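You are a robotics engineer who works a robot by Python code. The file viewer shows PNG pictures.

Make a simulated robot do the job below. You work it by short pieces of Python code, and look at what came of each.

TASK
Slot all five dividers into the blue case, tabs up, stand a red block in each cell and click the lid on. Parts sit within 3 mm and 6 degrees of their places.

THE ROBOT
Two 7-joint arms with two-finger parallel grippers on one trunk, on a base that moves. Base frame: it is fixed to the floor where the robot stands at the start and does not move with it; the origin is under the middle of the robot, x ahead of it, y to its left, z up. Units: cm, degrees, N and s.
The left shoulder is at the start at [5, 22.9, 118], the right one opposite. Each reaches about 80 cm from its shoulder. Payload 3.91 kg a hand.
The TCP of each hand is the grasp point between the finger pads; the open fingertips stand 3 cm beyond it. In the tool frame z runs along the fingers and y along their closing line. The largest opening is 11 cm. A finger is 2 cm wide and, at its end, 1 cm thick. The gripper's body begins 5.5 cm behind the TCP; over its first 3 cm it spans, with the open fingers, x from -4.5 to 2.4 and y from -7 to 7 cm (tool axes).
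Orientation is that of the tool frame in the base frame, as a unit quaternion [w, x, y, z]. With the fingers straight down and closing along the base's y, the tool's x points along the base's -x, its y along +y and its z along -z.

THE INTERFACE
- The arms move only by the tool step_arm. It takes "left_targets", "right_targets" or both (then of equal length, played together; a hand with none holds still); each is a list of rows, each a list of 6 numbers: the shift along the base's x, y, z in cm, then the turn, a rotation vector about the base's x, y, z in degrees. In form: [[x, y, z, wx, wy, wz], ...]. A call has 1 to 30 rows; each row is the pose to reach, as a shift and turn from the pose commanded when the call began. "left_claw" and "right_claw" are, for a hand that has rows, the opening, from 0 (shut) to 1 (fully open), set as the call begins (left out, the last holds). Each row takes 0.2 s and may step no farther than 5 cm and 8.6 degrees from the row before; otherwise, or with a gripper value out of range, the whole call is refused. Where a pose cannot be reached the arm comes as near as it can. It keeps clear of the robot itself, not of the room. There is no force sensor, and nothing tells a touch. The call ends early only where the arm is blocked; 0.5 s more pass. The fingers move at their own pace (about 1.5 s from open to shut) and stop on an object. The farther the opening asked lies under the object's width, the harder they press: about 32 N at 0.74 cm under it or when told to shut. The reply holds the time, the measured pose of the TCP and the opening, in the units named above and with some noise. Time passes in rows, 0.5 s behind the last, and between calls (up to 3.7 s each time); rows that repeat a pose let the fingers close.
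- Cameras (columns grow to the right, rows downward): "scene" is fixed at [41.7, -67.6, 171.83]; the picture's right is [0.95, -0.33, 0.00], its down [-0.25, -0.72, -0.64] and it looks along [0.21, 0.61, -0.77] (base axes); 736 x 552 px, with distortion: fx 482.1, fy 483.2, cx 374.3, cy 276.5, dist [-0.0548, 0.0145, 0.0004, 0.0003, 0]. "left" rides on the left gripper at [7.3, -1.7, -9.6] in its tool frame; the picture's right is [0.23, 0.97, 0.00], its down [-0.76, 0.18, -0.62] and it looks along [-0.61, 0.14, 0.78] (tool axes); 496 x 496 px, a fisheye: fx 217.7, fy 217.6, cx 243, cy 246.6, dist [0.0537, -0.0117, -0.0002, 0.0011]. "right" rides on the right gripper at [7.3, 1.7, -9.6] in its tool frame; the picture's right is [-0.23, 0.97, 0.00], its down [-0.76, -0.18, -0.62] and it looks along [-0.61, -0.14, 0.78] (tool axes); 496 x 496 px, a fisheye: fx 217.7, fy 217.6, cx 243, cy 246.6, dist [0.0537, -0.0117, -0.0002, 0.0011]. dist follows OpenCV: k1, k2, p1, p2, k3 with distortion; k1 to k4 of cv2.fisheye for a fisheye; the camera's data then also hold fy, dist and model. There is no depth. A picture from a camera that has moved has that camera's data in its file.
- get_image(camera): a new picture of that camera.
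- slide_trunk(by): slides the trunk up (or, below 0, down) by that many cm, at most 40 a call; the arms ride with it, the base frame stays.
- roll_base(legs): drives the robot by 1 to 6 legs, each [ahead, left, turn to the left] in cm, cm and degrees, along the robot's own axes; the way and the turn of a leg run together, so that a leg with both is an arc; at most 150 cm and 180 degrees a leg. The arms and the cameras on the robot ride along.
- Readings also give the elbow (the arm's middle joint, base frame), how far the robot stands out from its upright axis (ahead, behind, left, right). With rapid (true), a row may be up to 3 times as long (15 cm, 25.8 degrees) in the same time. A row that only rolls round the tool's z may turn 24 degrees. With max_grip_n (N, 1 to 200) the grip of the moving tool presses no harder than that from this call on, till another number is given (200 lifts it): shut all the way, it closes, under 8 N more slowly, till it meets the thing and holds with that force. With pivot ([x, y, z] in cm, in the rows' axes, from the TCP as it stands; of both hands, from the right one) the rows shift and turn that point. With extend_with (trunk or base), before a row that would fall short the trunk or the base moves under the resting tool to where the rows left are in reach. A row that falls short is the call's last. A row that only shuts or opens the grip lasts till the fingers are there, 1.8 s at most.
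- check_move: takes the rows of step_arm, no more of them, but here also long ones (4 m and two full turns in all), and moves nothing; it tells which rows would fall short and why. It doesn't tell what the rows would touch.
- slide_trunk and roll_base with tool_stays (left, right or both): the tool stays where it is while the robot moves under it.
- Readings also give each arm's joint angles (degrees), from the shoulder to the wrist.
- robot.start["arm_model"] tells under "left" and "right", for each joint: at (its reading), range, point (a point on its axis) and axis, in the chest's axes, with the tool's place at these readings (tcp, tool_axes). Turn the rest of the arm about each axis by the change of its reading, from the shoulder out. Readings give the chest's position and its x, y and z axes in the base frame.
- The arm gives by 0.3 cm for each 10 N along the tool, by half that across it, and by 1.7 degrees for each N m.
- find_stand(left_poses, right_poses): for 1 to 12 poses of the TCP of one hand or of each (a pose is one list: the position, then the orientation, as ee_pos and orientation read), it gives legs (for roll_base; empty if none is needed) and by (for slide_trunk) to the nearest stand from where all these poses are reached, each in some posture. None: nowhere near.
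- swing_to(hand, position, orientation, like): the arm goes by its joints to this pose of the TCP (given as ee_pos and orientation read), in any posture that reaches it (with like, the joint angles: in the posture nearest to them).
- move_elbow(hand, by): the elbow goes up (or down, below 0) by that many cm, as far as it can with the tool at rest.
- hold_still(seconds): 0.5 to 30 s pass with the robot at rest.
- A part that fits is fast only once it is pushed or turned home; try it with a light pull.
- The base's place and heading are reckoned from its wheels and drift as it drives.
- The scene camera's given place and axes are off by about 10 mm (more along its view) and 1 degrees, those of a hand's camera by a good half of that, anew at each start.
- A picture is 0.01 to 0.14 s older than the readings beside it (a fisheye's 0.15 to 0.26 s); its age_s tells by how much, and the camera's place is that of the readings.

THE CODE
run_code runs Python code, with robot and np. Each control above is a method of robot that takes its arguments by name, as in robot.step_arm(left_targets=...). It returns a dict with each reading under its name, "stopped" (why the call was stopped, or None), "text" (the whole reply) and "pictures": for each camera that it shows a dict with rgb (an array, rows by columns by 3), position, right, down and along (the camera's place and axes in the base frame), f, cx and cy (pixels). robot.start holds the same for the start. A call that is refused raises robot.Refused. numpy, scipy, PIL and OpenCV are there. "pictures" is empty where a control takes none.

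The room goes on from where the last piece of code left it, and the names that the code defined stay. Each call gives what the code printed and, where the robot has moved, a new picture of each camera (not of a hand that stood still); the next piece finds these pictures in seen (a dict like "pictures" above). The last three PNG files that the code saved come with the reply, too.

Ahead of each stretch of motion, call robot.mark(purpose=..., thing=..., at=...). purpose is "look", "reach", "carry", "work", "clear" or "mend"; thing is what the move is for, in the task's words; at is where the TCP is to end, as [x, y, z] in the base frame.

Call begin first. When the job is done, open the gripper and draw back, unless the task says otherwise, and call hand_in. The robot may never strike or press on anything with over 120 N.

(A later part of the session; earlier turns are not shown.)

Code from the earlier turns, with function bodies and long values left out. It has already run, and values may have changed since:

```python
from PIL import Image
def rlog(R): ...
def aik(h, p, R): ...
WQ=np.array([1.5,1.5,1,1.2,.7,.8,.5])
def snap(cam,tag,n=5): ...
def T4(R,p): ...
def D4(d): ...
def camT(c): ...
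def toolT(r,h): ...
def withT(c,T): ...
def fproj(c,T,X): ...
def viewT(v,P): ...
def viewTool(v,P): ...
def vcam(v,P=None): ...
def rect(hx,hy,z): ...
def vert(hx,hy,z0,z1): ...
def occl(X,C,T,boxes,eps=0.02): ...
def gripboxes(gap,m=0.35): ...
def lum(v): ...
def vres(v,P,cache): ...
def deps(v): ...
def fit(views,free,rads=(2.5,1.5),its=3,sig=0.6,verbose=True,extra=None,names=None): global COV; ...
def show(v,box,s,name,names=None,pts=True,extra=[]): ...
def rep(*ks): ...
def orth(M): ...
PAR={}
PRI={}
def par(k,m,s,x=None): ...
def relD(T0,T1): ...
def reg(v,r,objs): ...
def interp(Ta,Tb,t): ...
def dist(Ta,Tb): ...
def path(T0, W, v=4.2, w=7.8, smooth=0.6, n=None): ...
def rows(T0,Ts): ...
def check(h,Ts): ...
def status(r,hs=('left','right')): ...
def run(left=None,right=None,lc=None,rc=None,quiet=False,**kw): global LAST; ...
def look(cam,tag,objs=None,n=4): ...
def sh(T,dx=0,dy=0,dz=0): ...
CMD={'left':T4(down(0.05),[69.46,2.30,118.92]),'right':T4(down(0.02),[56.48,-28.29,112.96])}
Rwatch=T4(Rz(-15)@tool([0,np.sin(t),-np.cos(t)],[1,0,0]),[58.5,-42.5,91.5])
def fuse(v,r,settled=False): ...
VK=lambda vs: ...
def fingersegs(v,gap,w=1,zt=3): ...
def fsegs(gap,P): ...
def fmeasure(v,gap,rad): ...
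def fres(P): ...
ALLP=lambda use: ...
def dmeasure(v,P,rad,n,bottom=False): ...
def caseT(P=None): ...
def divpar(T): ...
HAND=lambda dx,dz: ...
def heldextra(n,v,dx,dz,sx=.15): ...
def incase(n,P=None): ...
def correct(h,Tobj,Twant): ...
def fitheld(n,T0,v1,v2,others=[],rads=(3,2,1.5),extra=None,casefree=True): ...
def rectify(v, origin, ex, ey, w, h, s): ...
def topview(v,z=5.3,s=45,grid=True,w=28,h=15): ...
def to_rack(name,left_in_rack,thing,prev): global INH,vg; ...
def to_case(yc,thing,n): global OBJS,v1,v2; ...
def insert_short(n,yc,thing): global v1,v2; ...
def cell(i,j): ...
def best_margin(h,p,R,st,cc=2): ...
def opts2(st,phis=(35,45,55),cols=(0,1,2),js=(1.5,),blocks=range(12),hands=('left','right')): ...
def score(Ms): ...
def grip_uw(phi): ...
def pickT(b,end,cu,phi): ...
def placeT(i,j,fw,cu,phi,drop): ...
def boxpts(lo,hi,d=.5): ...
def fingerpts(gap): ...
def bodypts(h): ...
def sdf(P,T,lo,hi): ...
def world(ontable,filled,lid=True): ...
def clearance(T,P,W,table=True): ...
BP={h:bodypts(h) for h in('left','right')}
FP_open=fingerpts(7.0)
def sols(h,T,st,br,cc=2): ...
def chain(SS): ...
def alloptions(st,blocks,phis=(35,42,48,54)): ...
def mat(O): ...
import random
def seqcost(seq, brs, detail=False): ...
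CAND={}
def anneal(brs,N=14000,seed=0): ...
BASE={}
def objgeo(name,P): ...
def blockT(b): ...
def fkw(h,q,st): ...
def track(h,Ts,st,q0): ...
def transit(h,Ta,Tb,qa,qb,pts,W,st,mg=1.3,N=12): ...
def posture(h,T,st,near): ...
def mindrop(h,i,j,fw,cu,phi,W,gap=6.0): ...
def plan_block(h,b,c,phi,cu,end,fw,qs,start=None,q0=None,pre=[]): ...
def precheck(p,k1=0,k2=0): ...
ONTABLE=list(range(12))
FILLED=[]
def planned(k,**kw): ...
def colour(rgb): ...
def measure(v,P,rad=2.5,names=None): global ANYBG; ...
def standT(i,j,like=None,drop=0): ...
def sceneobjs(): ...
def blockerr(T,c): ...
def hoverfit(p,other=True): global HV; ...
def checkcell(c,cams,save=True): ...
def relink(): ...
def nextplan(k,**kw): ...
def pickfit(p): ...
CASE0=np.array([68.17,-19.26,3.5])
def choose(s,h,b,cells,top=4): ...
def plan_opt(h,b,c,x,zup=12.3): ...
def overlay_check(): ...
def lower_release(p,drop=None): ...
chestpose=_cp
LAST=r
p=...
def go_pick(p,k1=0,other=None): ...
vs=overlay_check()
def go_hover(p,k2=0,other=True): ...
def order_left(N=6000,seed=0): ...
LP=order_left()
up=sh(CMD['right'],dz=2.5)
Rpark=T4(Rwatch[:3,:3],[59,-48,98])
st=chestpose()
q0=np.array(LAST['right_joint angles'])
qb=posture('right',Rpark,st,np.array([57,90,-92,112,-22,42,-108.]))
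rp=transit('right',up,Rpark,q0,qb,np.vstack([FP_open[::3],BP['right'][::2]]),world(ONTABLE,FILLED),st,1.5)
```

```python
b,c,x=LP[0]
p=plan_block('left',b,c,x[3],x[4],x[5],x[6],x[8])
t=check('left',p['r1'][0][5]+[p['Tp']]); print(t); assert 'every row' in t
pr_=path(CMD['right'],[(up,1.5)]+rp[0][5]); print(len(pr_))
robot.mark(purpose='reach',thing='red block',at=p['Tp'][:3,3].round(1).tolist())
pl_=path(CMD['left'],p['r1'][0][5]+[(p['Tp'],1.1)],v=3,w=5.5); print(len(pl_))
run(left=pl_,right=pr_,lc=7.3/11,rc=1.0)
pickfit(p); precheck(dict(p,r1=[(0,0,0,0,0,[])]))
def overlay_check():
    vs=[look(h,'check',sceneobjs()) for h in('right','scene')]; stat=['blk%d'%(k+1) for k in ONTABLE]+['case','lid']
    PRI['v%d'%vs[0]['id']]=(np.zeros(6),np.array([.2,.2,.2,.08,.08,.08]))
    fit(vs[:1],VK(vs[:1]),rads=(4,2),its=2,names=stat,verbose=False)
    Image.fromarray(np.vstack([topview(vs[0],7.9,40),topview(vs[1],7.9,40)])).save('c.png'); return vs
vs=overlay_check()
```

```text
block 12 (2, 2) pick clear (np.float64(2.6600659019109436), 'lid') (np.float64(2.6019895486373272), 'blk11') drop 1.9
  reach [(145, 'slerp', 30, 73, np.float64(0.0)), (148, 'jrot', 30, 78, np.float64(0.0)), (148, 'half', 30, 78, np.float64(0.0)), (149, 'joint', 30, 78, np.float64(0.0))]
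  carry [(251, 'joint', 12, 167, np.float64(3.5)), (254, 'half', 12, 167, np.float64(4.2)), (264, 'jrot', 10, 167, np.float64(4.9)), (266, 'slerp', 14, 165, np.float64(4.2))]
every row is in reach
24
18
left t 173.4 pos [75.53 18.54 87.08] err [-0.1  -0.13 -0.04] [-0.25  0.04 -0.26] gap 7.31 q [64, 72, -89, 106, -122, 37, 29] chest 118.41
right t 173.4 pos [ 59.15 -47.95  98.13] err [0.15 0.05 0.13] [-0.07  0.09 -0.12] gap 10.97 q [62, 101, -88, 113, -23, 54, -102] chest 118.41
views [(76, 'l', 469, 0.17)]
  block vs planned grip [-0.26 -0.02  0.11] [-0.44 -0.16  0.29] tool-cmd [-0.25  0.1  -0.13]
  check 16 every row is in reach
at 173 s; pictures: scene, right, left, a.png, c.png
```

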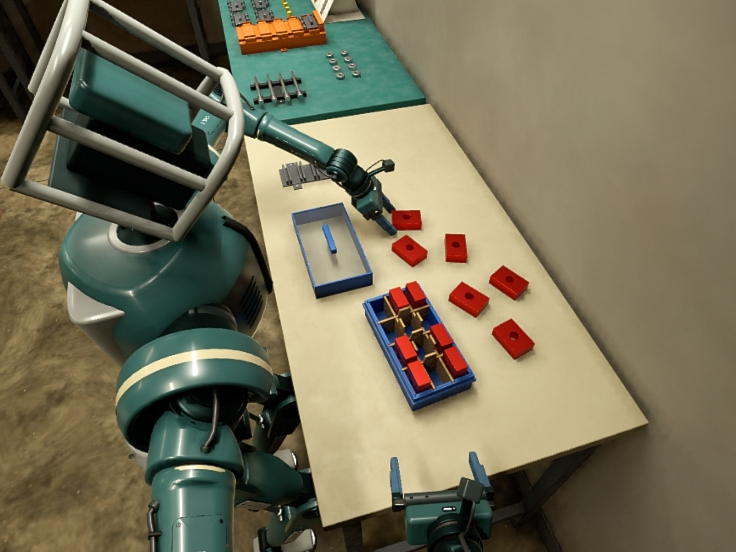

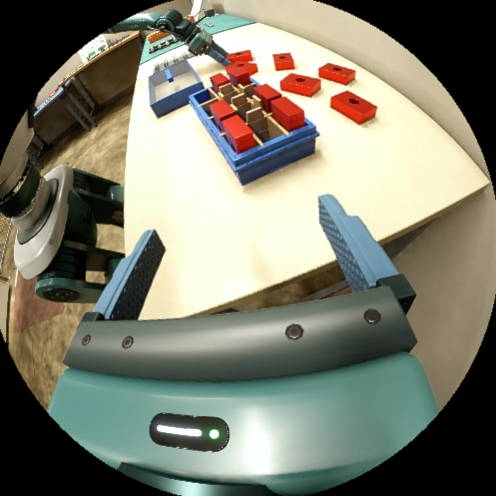

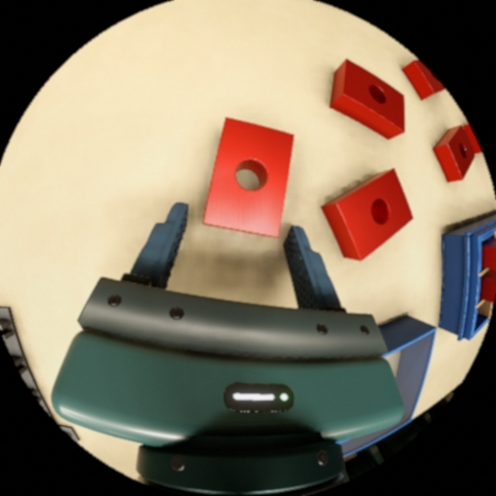

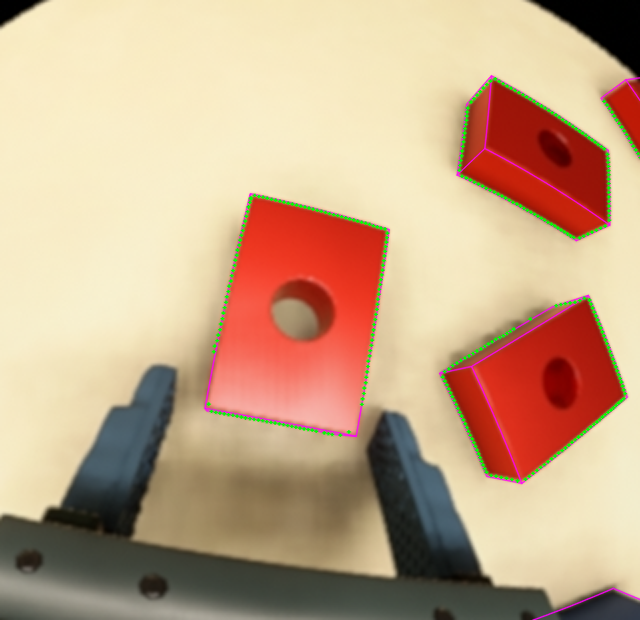

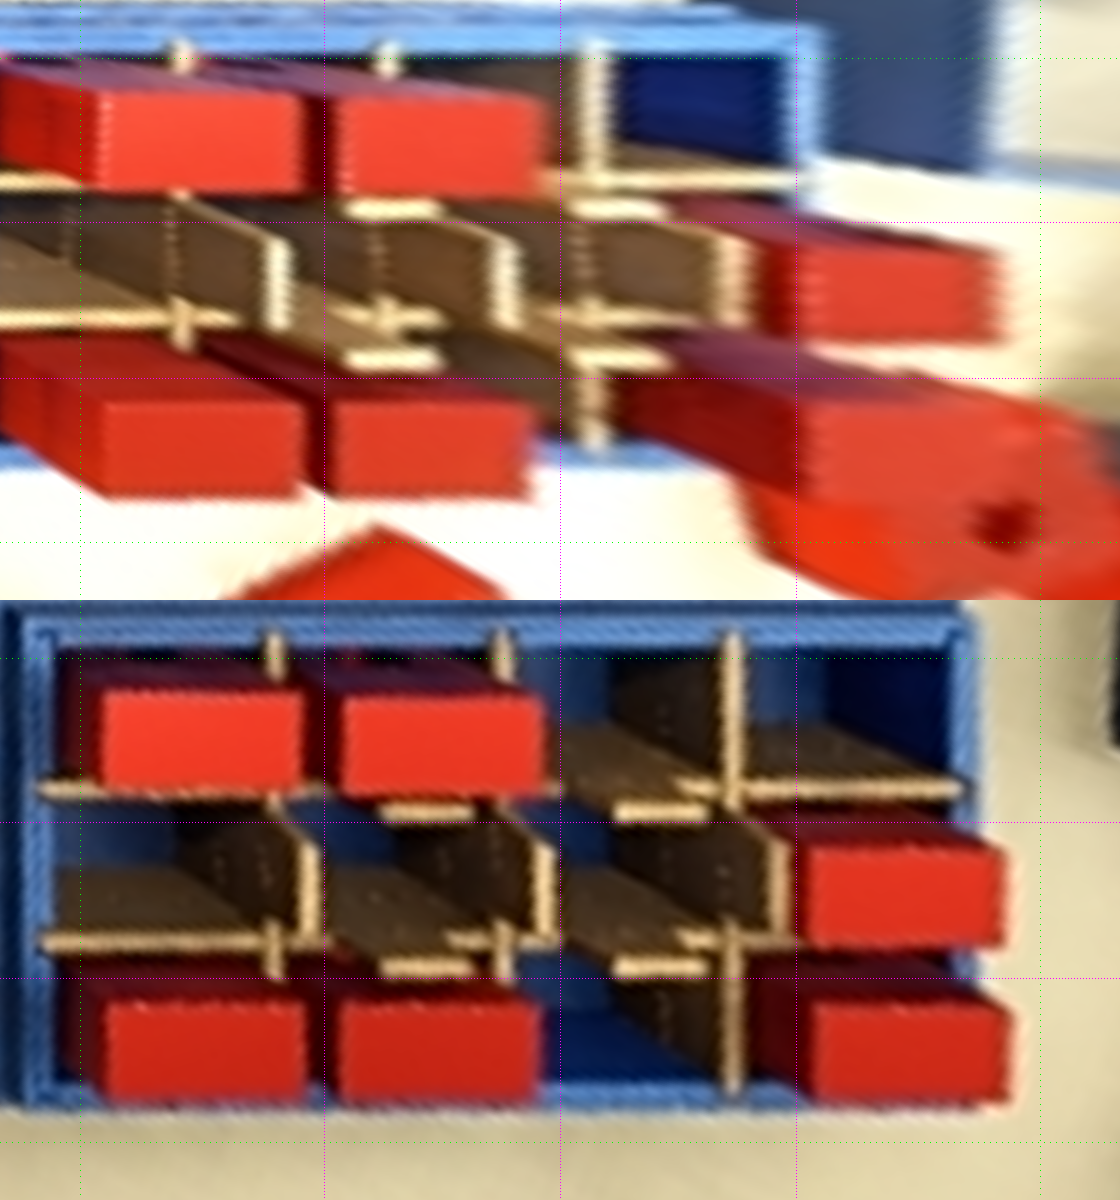

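```python
go_hover(p); show(HV[1],(170,20,350,190),5,'c.png')
```

```text
left t 174.5 pos [75.89 18.48 87.22] err [ 0.05 -0.1  -0.01] [-0.25  0.04 -0.26] gap 4.97 q [65, 72, -89, 106, -121, 38, 29] chest 118.41
left t 180.3 pos [ 69.49 -16.27 100.18] err [ 0.02 -0.2  -0.01] [-0.06  0.07  0.09] gap 4.97 q [102, 4, -114, 118, -138, 94, -55] chest 118.61
views [(79, 'l', 308, 0.19), (80, 'r', 290, 0.18)]
  in hand [-0.04 -0.04 -0.08] [0.06 0.36 0.65] case [ 67.92 -19.14   3.44] tool-cmd [-0.31 -0.09 -0.22]
  bottom,top,yaw [-0.34 -0.05 14.73] [-0.41 -0.14  7.23] 0.2958058556039215
at 180 s; pictures: scene, left, b.png, c.png
```

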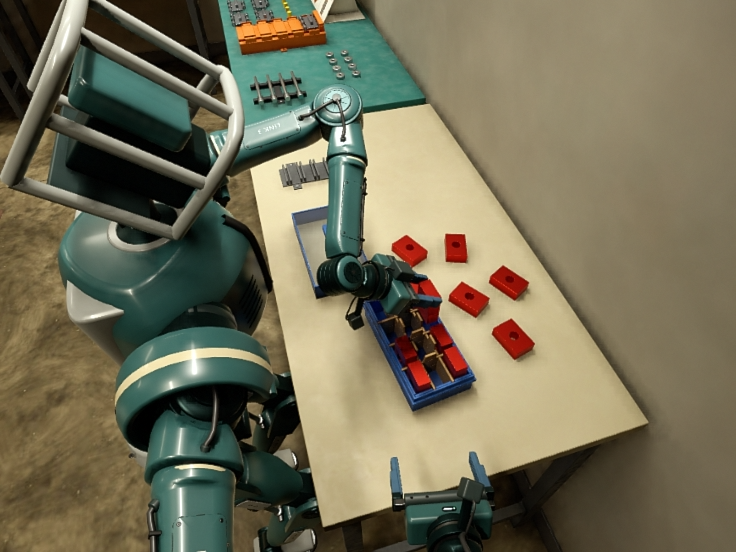

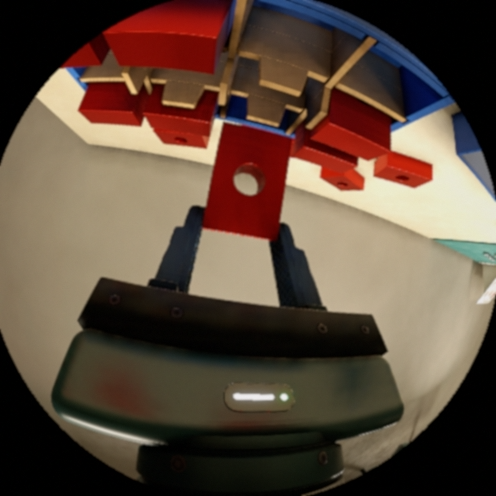

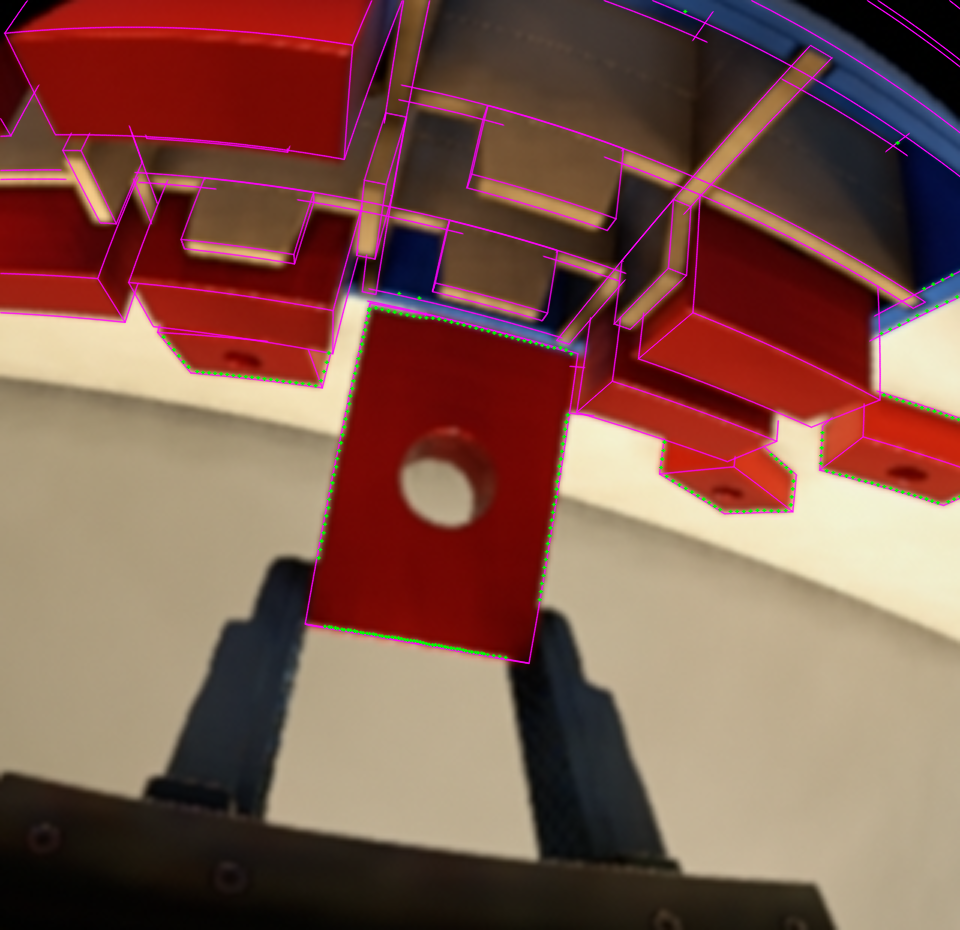

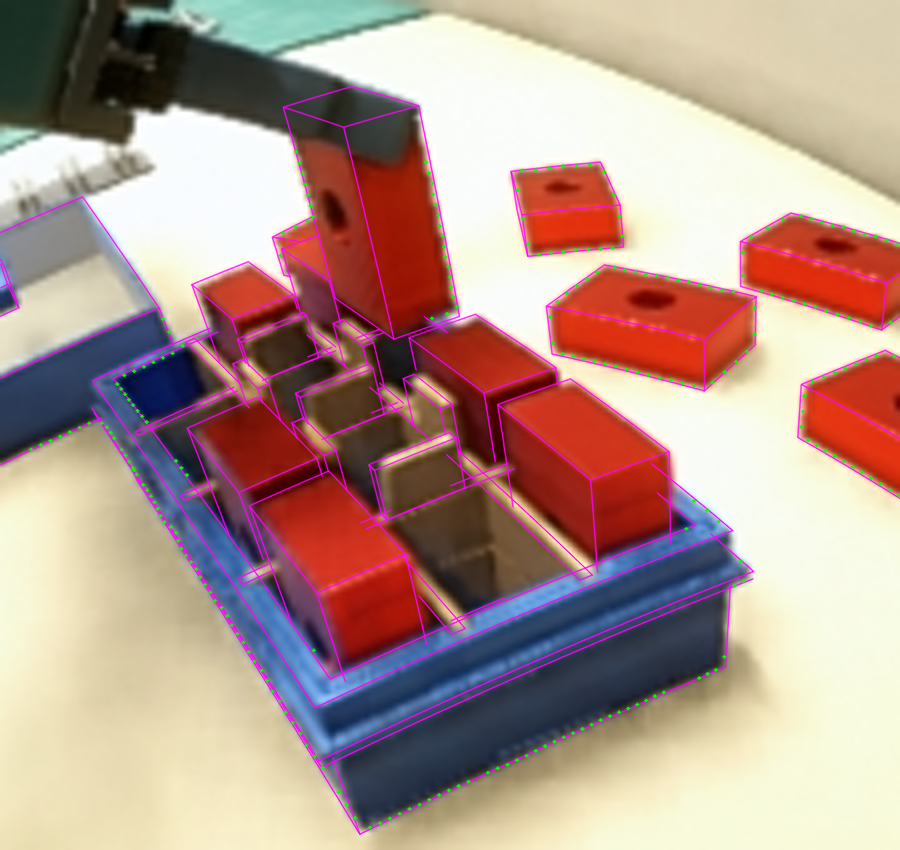

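```python
def hoverfit(p,other=True,vs=None):
    global HV
    h=p['h']; oh='left' if h=='right' else 'right'; n='blkH%d'%(p['b']+1); objs=sceneobjs()+[n]; PAR['case'][:]=CASE0
    if vs is None: vs=[look(h,'hover'+n,objs)]+([look(oh,'hover'+n,objs)] if other else [])
    v=vs[0]
    for x in vs: PRI['v%d'%x['id']]=(np.zeros(6),np.array([.15,.15,.15,.07,.07,.07]))
    BASE[n]=viewTool(v,PAR)@p['inh']; par(n,np.zeros(6),[1,1,1,3,3,3])
    stat=['blk%d'%(k+1) for k in ONTABLE]+['case','lid']+['blkC%d%d'%c for c in FILLED]
    fit(vs,VK(vs),rads=(4,3,2),its=2,names=stat,verbose=False)
    BASE[n]=viewTool(v,PAR)@p['inh']
    def ex(P):
        M=np.linalg.inv(viewTool(v,P)@p['inh'])@objgeo(n,P)[0]; return np.r_[M[:3,3]/[.15,.04,.15],np.degrees(rlog(M[:3,:3]))/[.3,.7,.3]]
    fit(vs,VK(vs)+[n],rads=(3,2,1.5),its=2,names=stat+[n],extra=ex)
    T=objgeo(n,PAR)[0]; p['Tb']=T; M=np.linalg.inv(viewTool(v,PAR)@p['inh'])@T
    print('  in hand',M[:3,3],np.degrees(rlog(M[:3,:3])),'tool-cmd',viewTool(v,PAR)[:3,3]-CMD[h][:3,3]); print('  ends,yaw',*blockerr(T,p['c']))
    p['inh2']=np.linalg.inv(viewTool(v,PAR))@T; p['tool']=viewTool(v,PAR); HV=vs
hoverfit(p,vs=HV)
e=blockerr(p['Tb'],p['c']); assert -.45<e[1][0]<-.1
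lower_release(p)
def nextleft():
    global LP,p
    LP=LP[1:]; b,c,x=LP[0]; p=plan_opt('left',b,c,x); return precheck(p)
nextleft()
```

```text
views [(79, 'l', 442, 0.24), (80, 'r', 349, 0.16)]
  in hand [-0.05 -0.04 -0.09] [0.09 0.38 0.65] tool-cmd [-0.43 -0.02 -0.21]
  ends,yaw [-0.32  0.   14.74] [-0.37 -0.11  7.24] 0.18943883748906512
  offset 0.43 0.93
  drop 1.9
left t 182.3 pos [ 69.9  -16.23  94.79] err [ 0.12 -0.16 -0.04] [0.02 0.18 0.24] gap 4.97 q [96, 2, -120, 114, -144, 92, -52] chest 118.61
left t 182.9 pos [ 69.91 -16.25  94.81] err [ 0.13 -0.18 -0.02] [0.02 0.18 0.24] gap 5.92 q [96, 2, -120, 114, -144, 92, -52] chest 118.61
block 8 (1, 1) pick clear (np.float64(0.8634083982368604), 'cell23') (np.float64(1.6193168586929545), 'case') drop 1.25
  reach [(188, 'slerp', 24, 138, np.float64(4.2)), (196, 'jrot', 26, 139, np.float64(4.2)), (199, 'half', 26, 139, np.float64(4.9)), (200, 'joint', 25, 139, np.float64(4.9))]
  carry [(204, 'slerp', 15, 137, np.float64(5.6)), (210, 'joint', 15, 139, np.float64(6.3)), (210, 'jrot', 15, 139, np.float64(6.3)), (210, 'half', 15, 139, np.float64(6.3))]
  check 23 every row is in reach
at 183 s; pictures: scene, left
```

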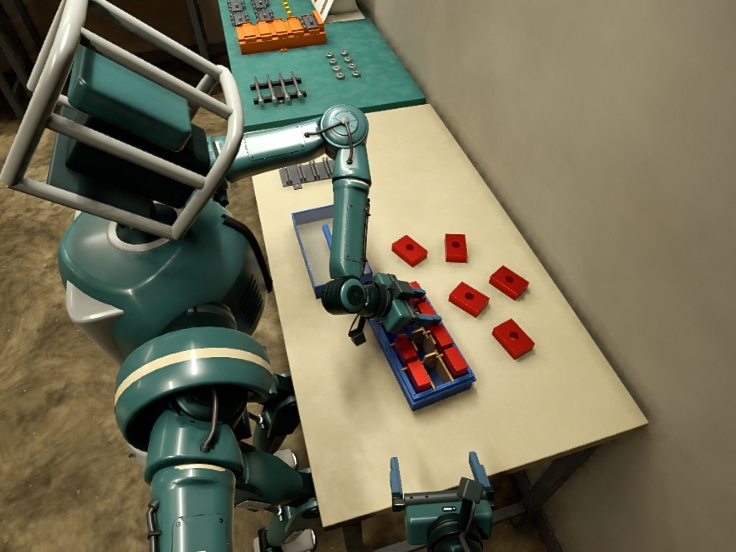

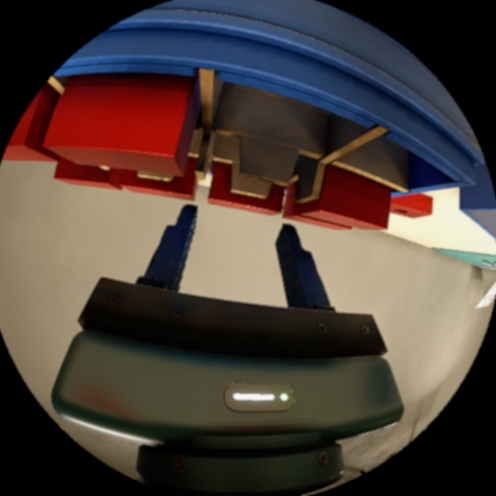

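```python
CMD['left']=sh(CMD['left'],-.25,0,-.12)
b,c,x=LP[0]; p=plan_opt('left',b,c,x)
def pathclear(p):
    h=p['h']; pp=path(CMD[h],p['pre']+p['r1'][0][5]+[(p['Tp'],1.1)]); P=np.vstack([fingerpts(7.3),BP[h]])
    a=min(clearance(T,P,p['Wo'],False) for T in pp[2:]); pp=path(p['Tp'],[(p['lift'],1.6)]+p['r2'][0][5]+[(p['hov'],1.2)])
    b=min(clearance(T,p['held'],p['Wo'],False) for T in pp[:-2]); print('  path clearance',a,b); return min(a[0],b[0])
assert pathclear(p)>.4
go_pick(p); vs=overlay_check()
```

```text
block 8 (1, 1) pick clear (np.float64(0.8634083982368604), 'cell23') (np.float64(1.6193168586929545), 'case') drop 1.25
  reach [(189, 'slerp', 24, 138, np.float64(4.2)), (195, 'jrot', 25, 139, np.float64(4.2)), (199, 'half', 25, 139, np.float64(4.9)), (200, 'joint', 25, 139, np.float64(4.9))]
  carry [(204, 'slerp', 15, 137, np.float64(5.6)), (210, 'joint', 15, 139, np.float64(6.3)), (210, 'jrot', 15, 139, np.float64(6.3)), (210, 'half', 15, 139, np.float64(6.3))]
  path clearance (np.float64(0.8634083982368604), 'cell23') (np.float64(0.9454444335899971), 'cell23')
left t 188.0 pos [81.77 -7.61 87.13] err [ 0.21 -0.12  0.01] [0.19 0.23 0.1 ] gap 7.26 q [63, 33, -79, 84, -105, 50, -12] chest 118.61
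views [(81, 'l', 381, 0.16)]
  block vs planned grip [ 0.07 -0.11 -0.2 ] [ 0.03  0.23 -0.01] tool-cmd [-0.06 -0.13  0.22]
at 188 s; pictures: scene, left, a.png, c.png
```

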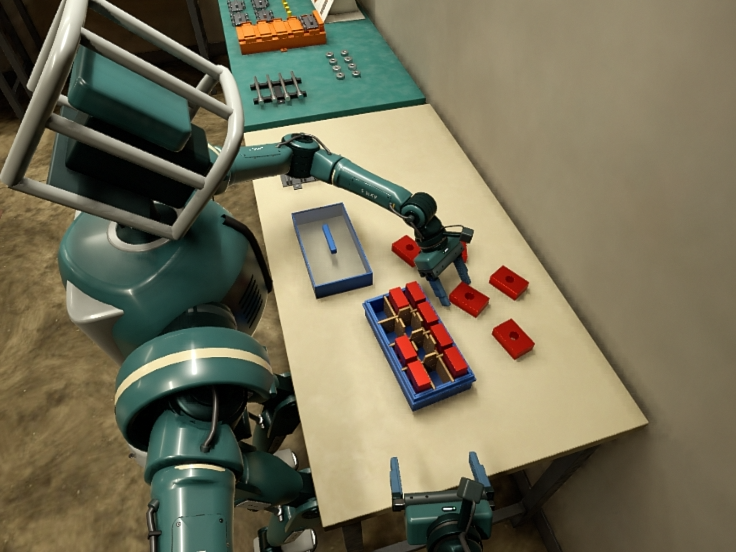

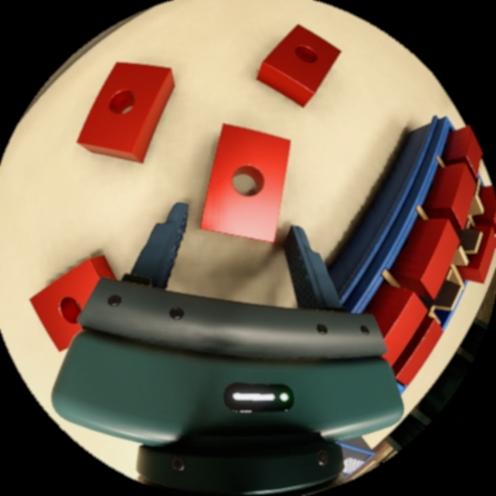

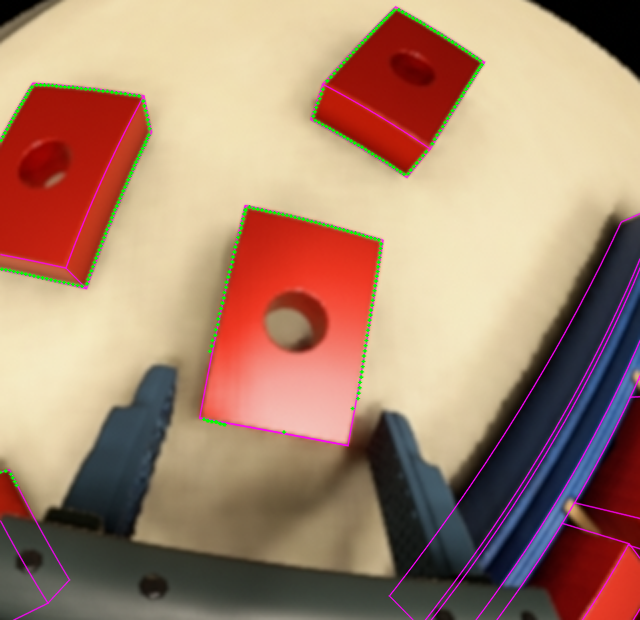

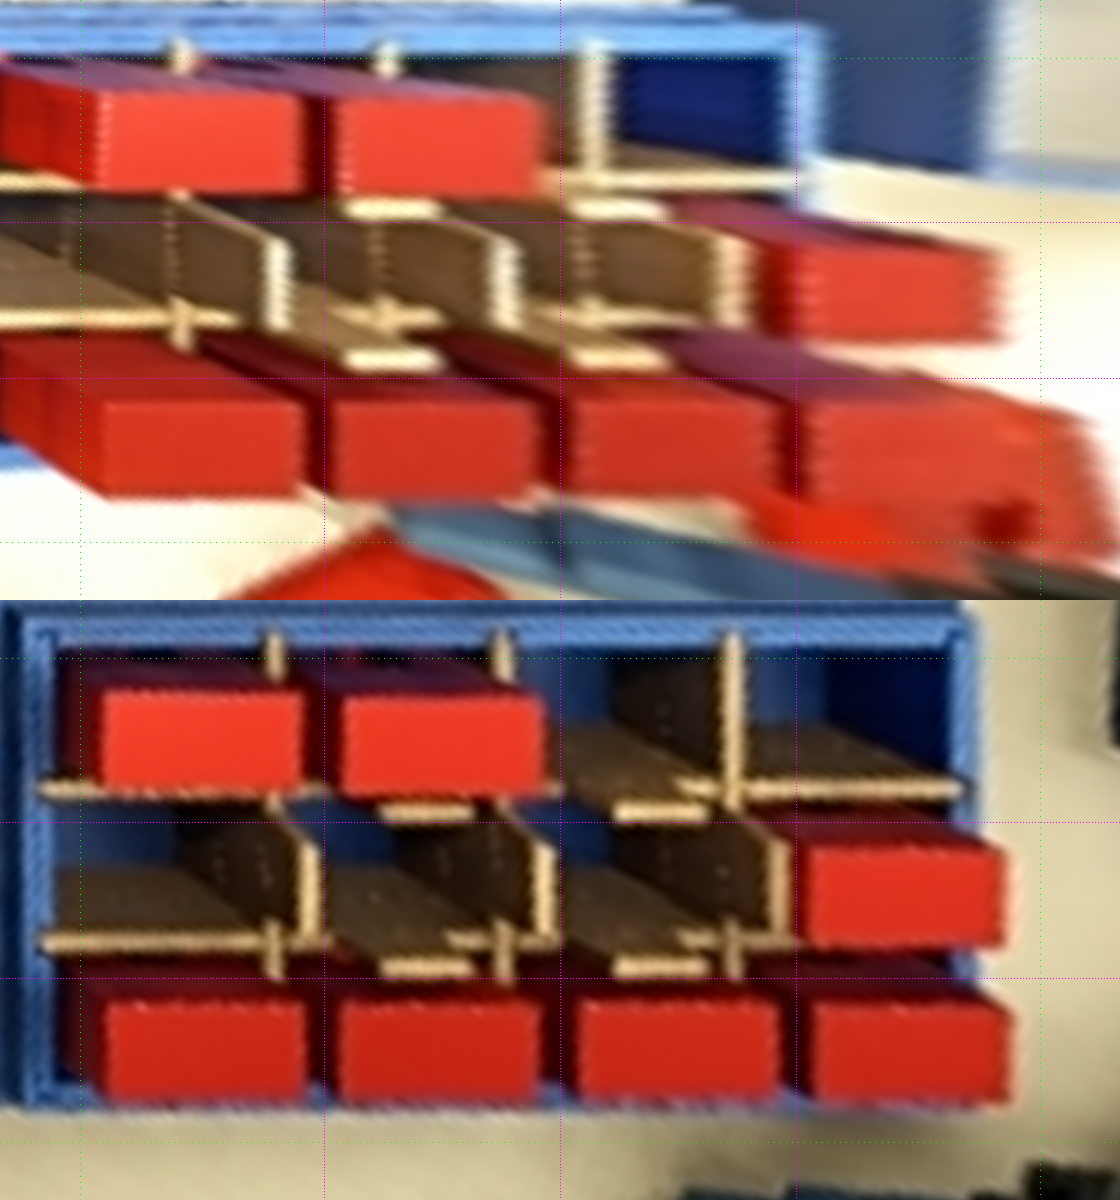

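```python
go_hover(p); show(HV[1],(170,20,350,190),5,'c.png')
```

```text
left t 189.0 pos [81.94 -7.57 87.11] err [ 0.33 -0.19  0.17] [ 0.11  0.24 -0.08] gap 4.94 q [63, 33, -78, 84, -104, 50, -13] chest 118.61
left t 194.1 pos [ 66.26 -22.39 100.3 ] err [ 0.32 -0.19  0.11] [-0.16  0.07  0.03] gap 4.94 q [104, -9, -112, 112, -131, 96, -50] chest 118.35
views [(84, 'l', 333, 0.2), (85, 'r', 310, 0.19)]
  in hand [-0.1   0.    0.11] [0.02 0.78 0.06] tool-cmd [-0.04  0.05 -0.13]
  ends,yaw [-0.1   0.06 14.77] [-0.21  0.03  7.27] 0.2852956439808831
at 194 s; pictures: scene, left, b.png, c.png
```

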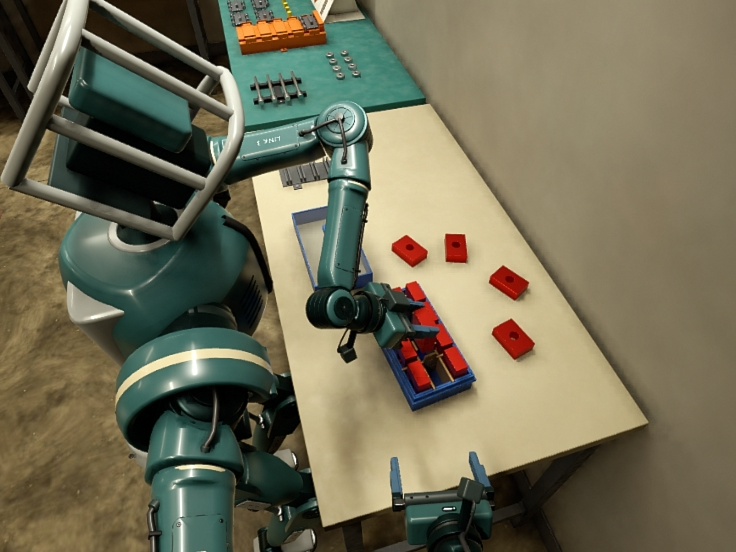

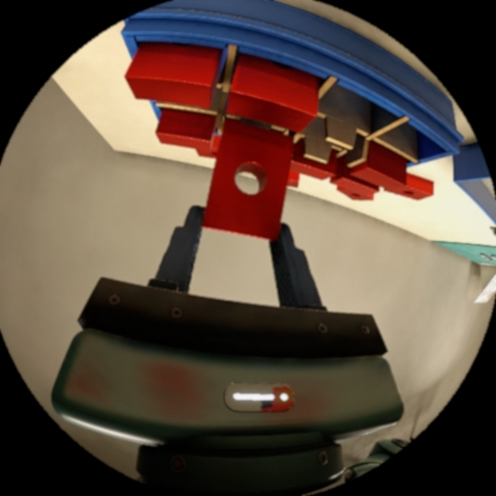

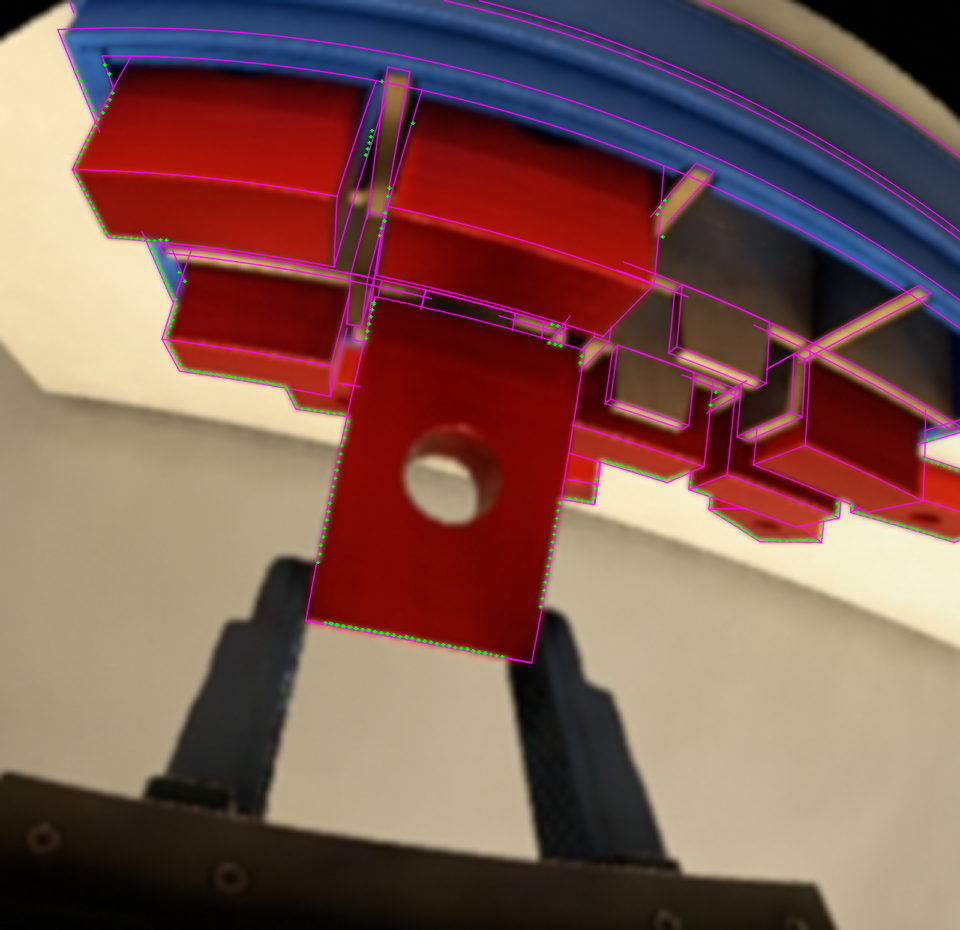

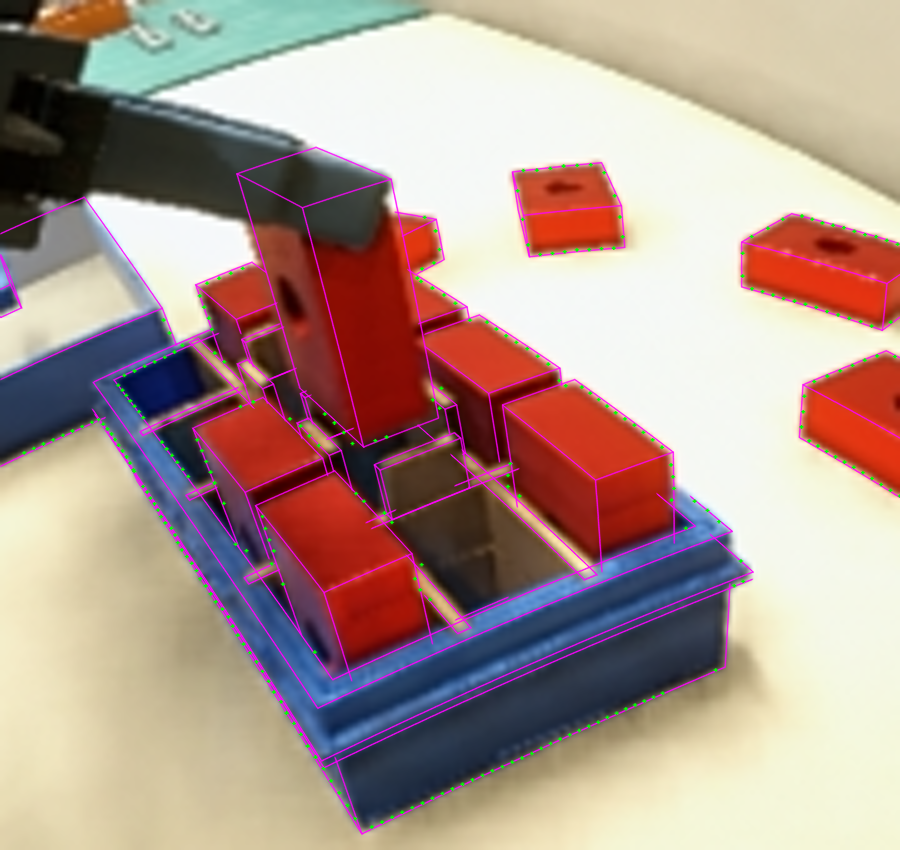

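```python
lower_release(p)
nextleft()
print(pathclear(p))
```

```text
offset 0.28 0.93
  drop 1.2
left t 196.1 pos [ 66.21 -22.45  94.13] err [ 0.19 -0.2   0.04] [ 0.05 -0.1  -0.08] gap 4.94 q [98, -13, -121, 108, -137, 94, -45] chest 118.35
left t 196.7 pos [ 66.21 -22.46  94.14] err [ 0.19 -0.21  0.05] [ 0.04  0.05 -0.09] gap 5.94 q [98, -13, -121, 108, -137, 94, -46] chest 118.36
block 10 (0, 3) pick clear (np.float64(3.2385805888982944), 'blk9') (np.float64(2.23887917806784), 'blk11') drop 0.15
  reach [(145, 'joint', 14, 66, np.float64(1.4)), (147, 'half', 15, 66, np.float64(1.4)), (148, 'slerp', 15, 66, np.float64(1.4)), (151, 'jrot', 15, 66, np.float64(1.4))]
  carry [(169, 'joint', 15, 110, np.float64(4.2)), (169, 'half', 14, 110, np.float64(4.2)), (170, 'jrot', 14, 110, np.float64(4.2)), (172, 'slerp', 15, 107, np.float64(4.2))]
  check 23 every row is in reach
  path clearance (np.float64(1.3169603394201648), 'cell21') (np.float64(1.3788620134864278), 'cell13')
1.3169603394201648
at 197 s; pictures: scene, left
```

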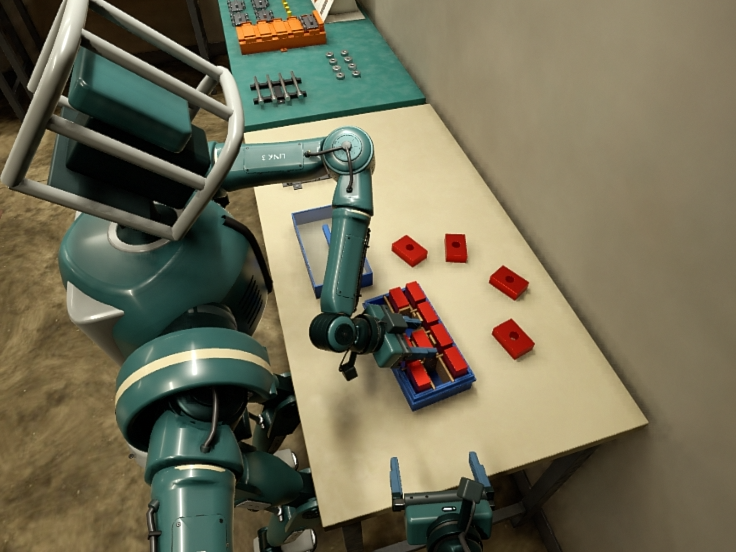

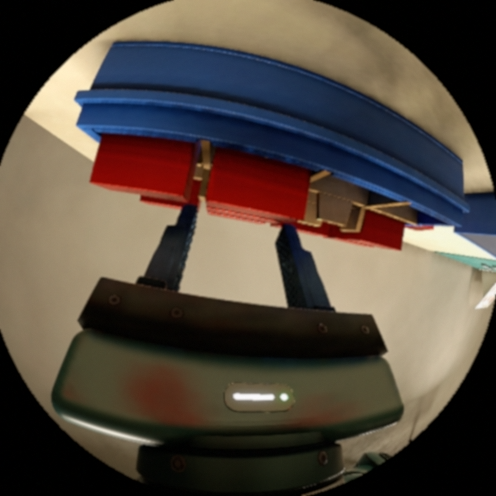

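```python
assert pathclear(p)>.4
go_pick(p); vs=overlay_check()
```

```text
path clearance (np.float64(1.3169603394201648), 'cell21') (np.float64(1.3788620134864278), 'cell13')
left t 200.2 pos [86.44 -0.59 87.13] err [ 0.34 -0.13  0.14] [0.31 0.04 0.1 ] gap 7.36 q [83, 1, -117, 50, -115, 88, -54] chest 118.35
views [(86, 'l', 244, 0.33)]
  block vs planned grip [ 0.13 -0.13  0.08] [-0.1   0.1  -0.22] tool-cmd [-0.15 -0.08 -0.09]
at 200 s; pictures: scene, left, a.png, c.png
```

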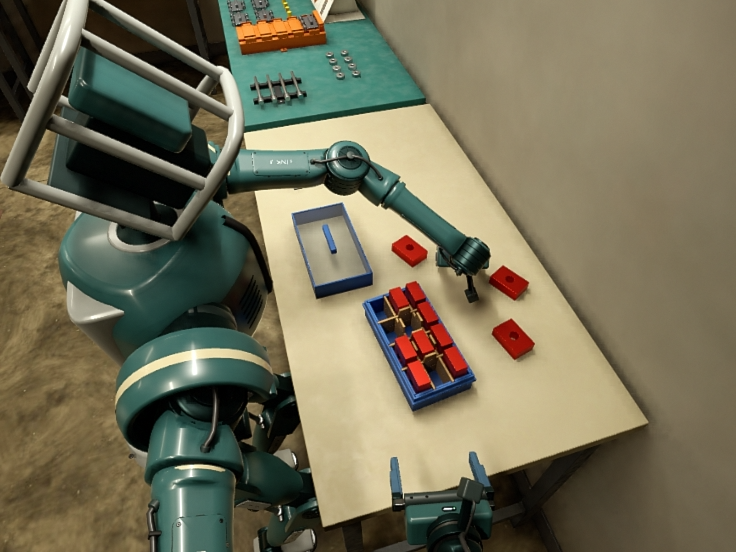

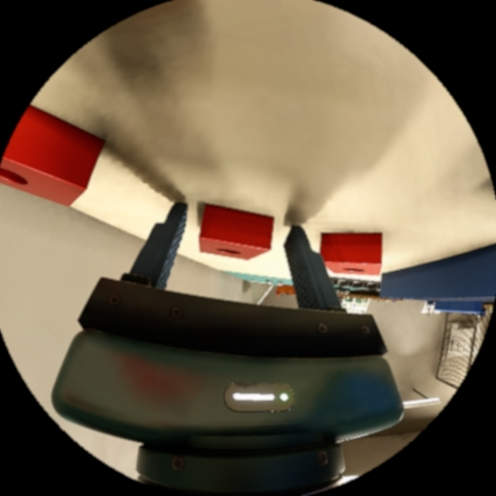

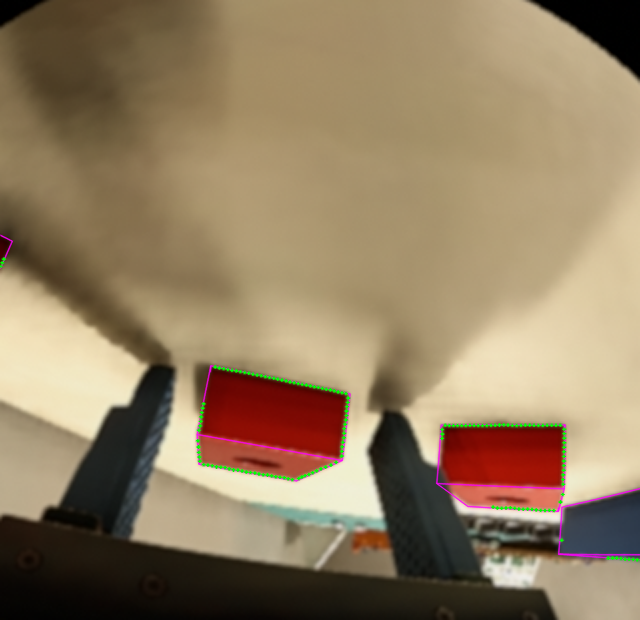

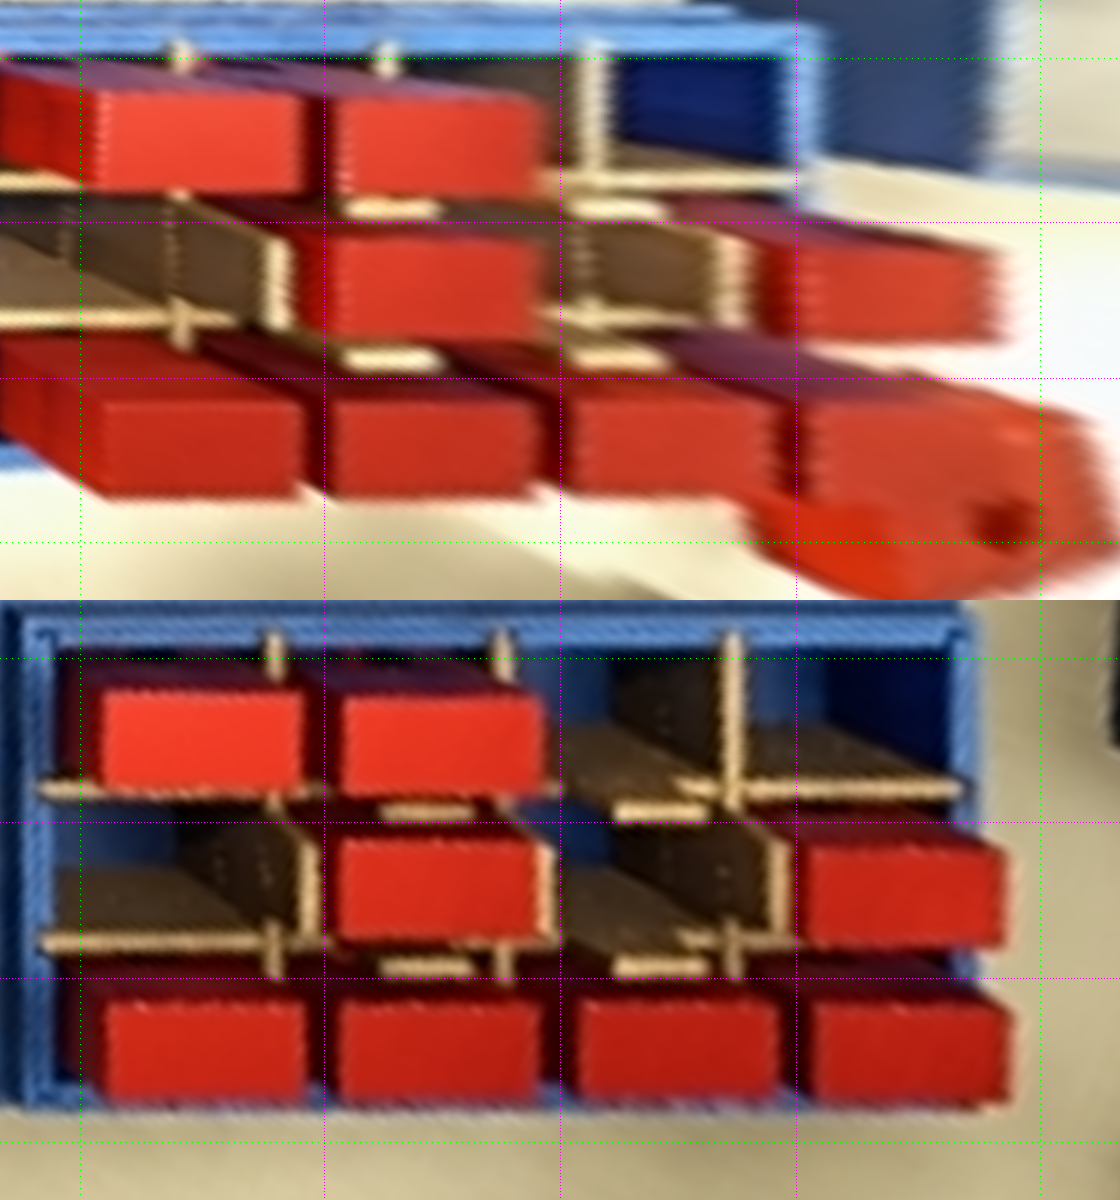

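```python
go_hover(p); show(HV[1],(170,20,350,190),5,'c.png')
```

```text
left t 201.3 pos [86.42 -0.61 87.12] err [ 0.32 -0.15  0.13] [0.31 0.04 0.1 ] gap 4.96 q [83, 1, -117, 50, -115, 88, -54] chest 118.35
left t 205.4 pos [ 65.44 -10.58 100.48] err [ 0.18 -0.16  0.08] [ 0.15  0.16 -0.06] gap 4.96 q [90, 15, -99, 72, -45, 105, -117] chest 118.3
views [(89, 'l', 138, 0.22), (90, 'r', 300, 0.16)]
  in hand [ 0.06 -0.01  0.09] [-0.03 -0.11 -0.04] tool-cmd [0.16 0.06 0.17]
  ends,yaw [0.22 0.07 7.62] [ 0.24  0.05 15.12] 0.062047918590808354
at 205 s; pictures: scene, left, b.png, c.png
```

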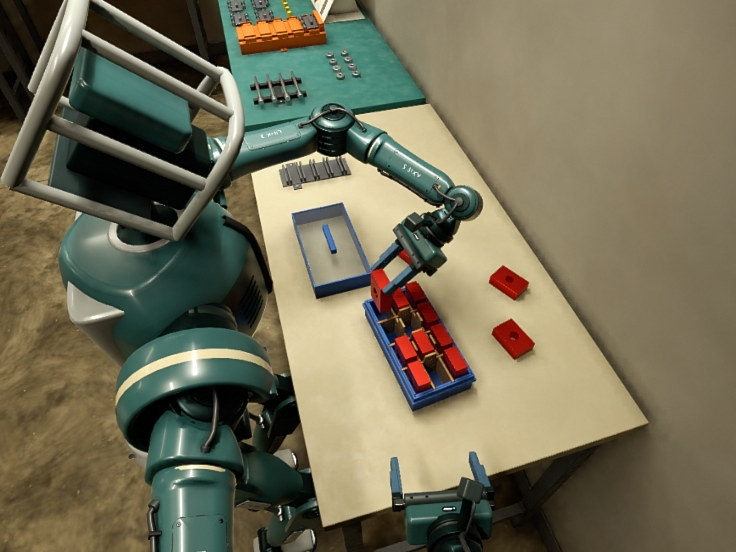

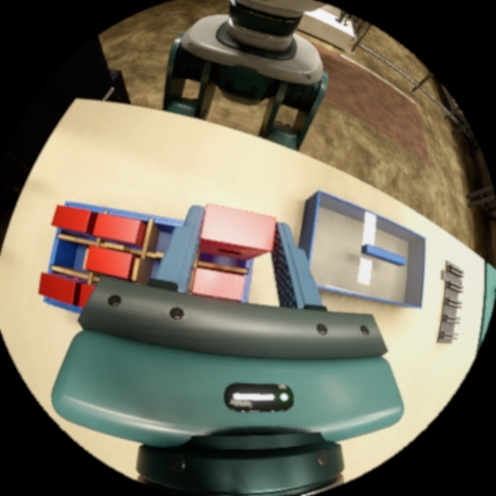

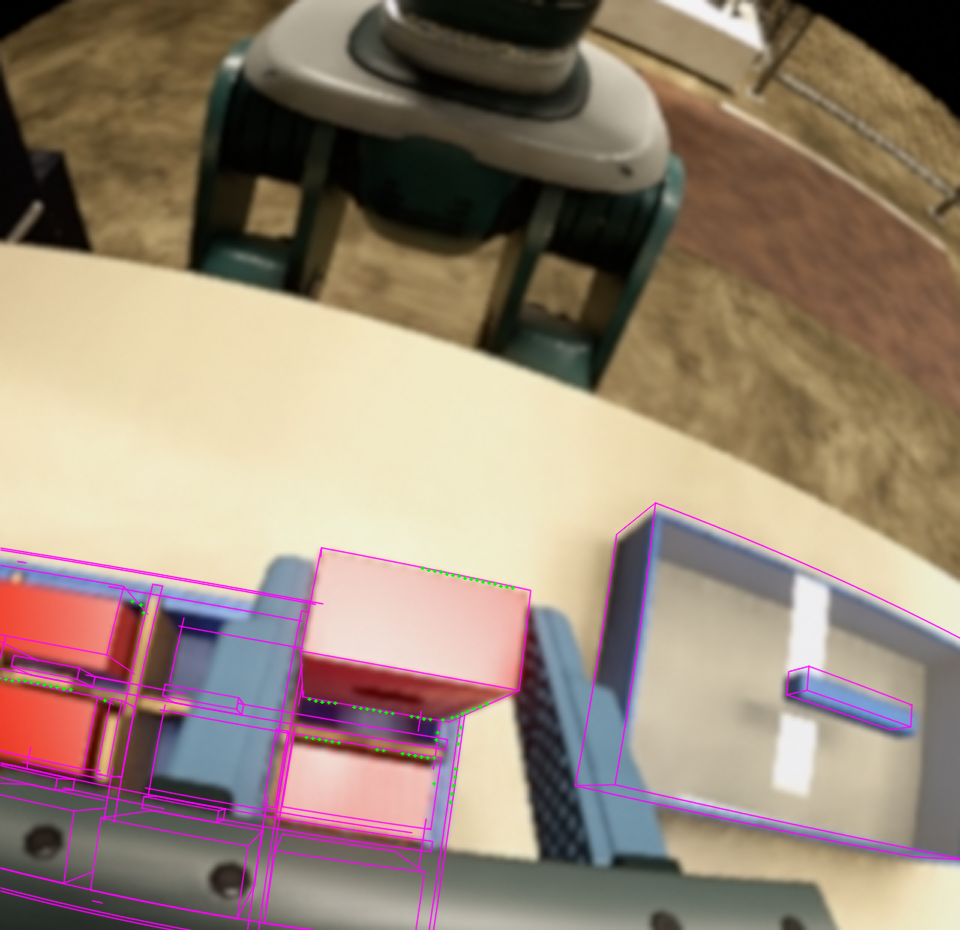

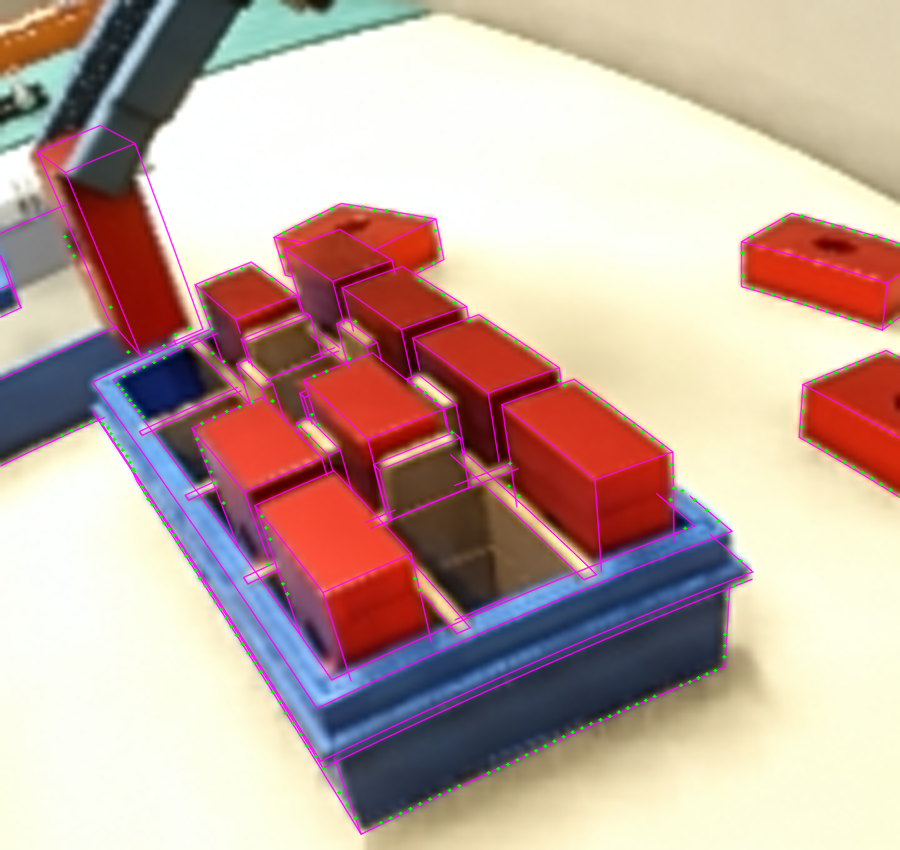

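```python
import inspect
n='blkH%d'%(p['b']+1); objs=sceneobjs()+[n]
vsn=look('scene','hv',objs)
print({k:(type(x).__name__) for k,x in vsn.items()})
print(PAR['v%d'%HV[0]['id']],PAR['v%d'%HV[1]['id']])
show(HV[1],(170,35,230,105),14,'a.png')
show(vsn,(355,255,435,335),11,'b.png')
show(HV[0],(30,150,470,350),3,'c.png')
```

```text
{'position': 'ndarray', 'right': 'ndarray', 'down': 'ndarray', 'along': 'ndarray', 'f': 'float', 'cx': 'float', 'cy': 'float', 'fy': 'float', 'dist': 'ndarray', 'model': 'str', 'age_s': 'float', 'rgb': 'ndarray', 'R': 'dict', 'cam': 'str', 'stand': 'int', 'tag': 'str', 'id': 'int', 'objs': 'list', 'grips': 'list'}
[ 0.11  0.24 -0.08  0.01 -0.01 -0.04] [ 0.02 -0.38 -0.13  0.04 -0.04  0.06]
at 205 s; pictures: a.png, b.png, c.png
```

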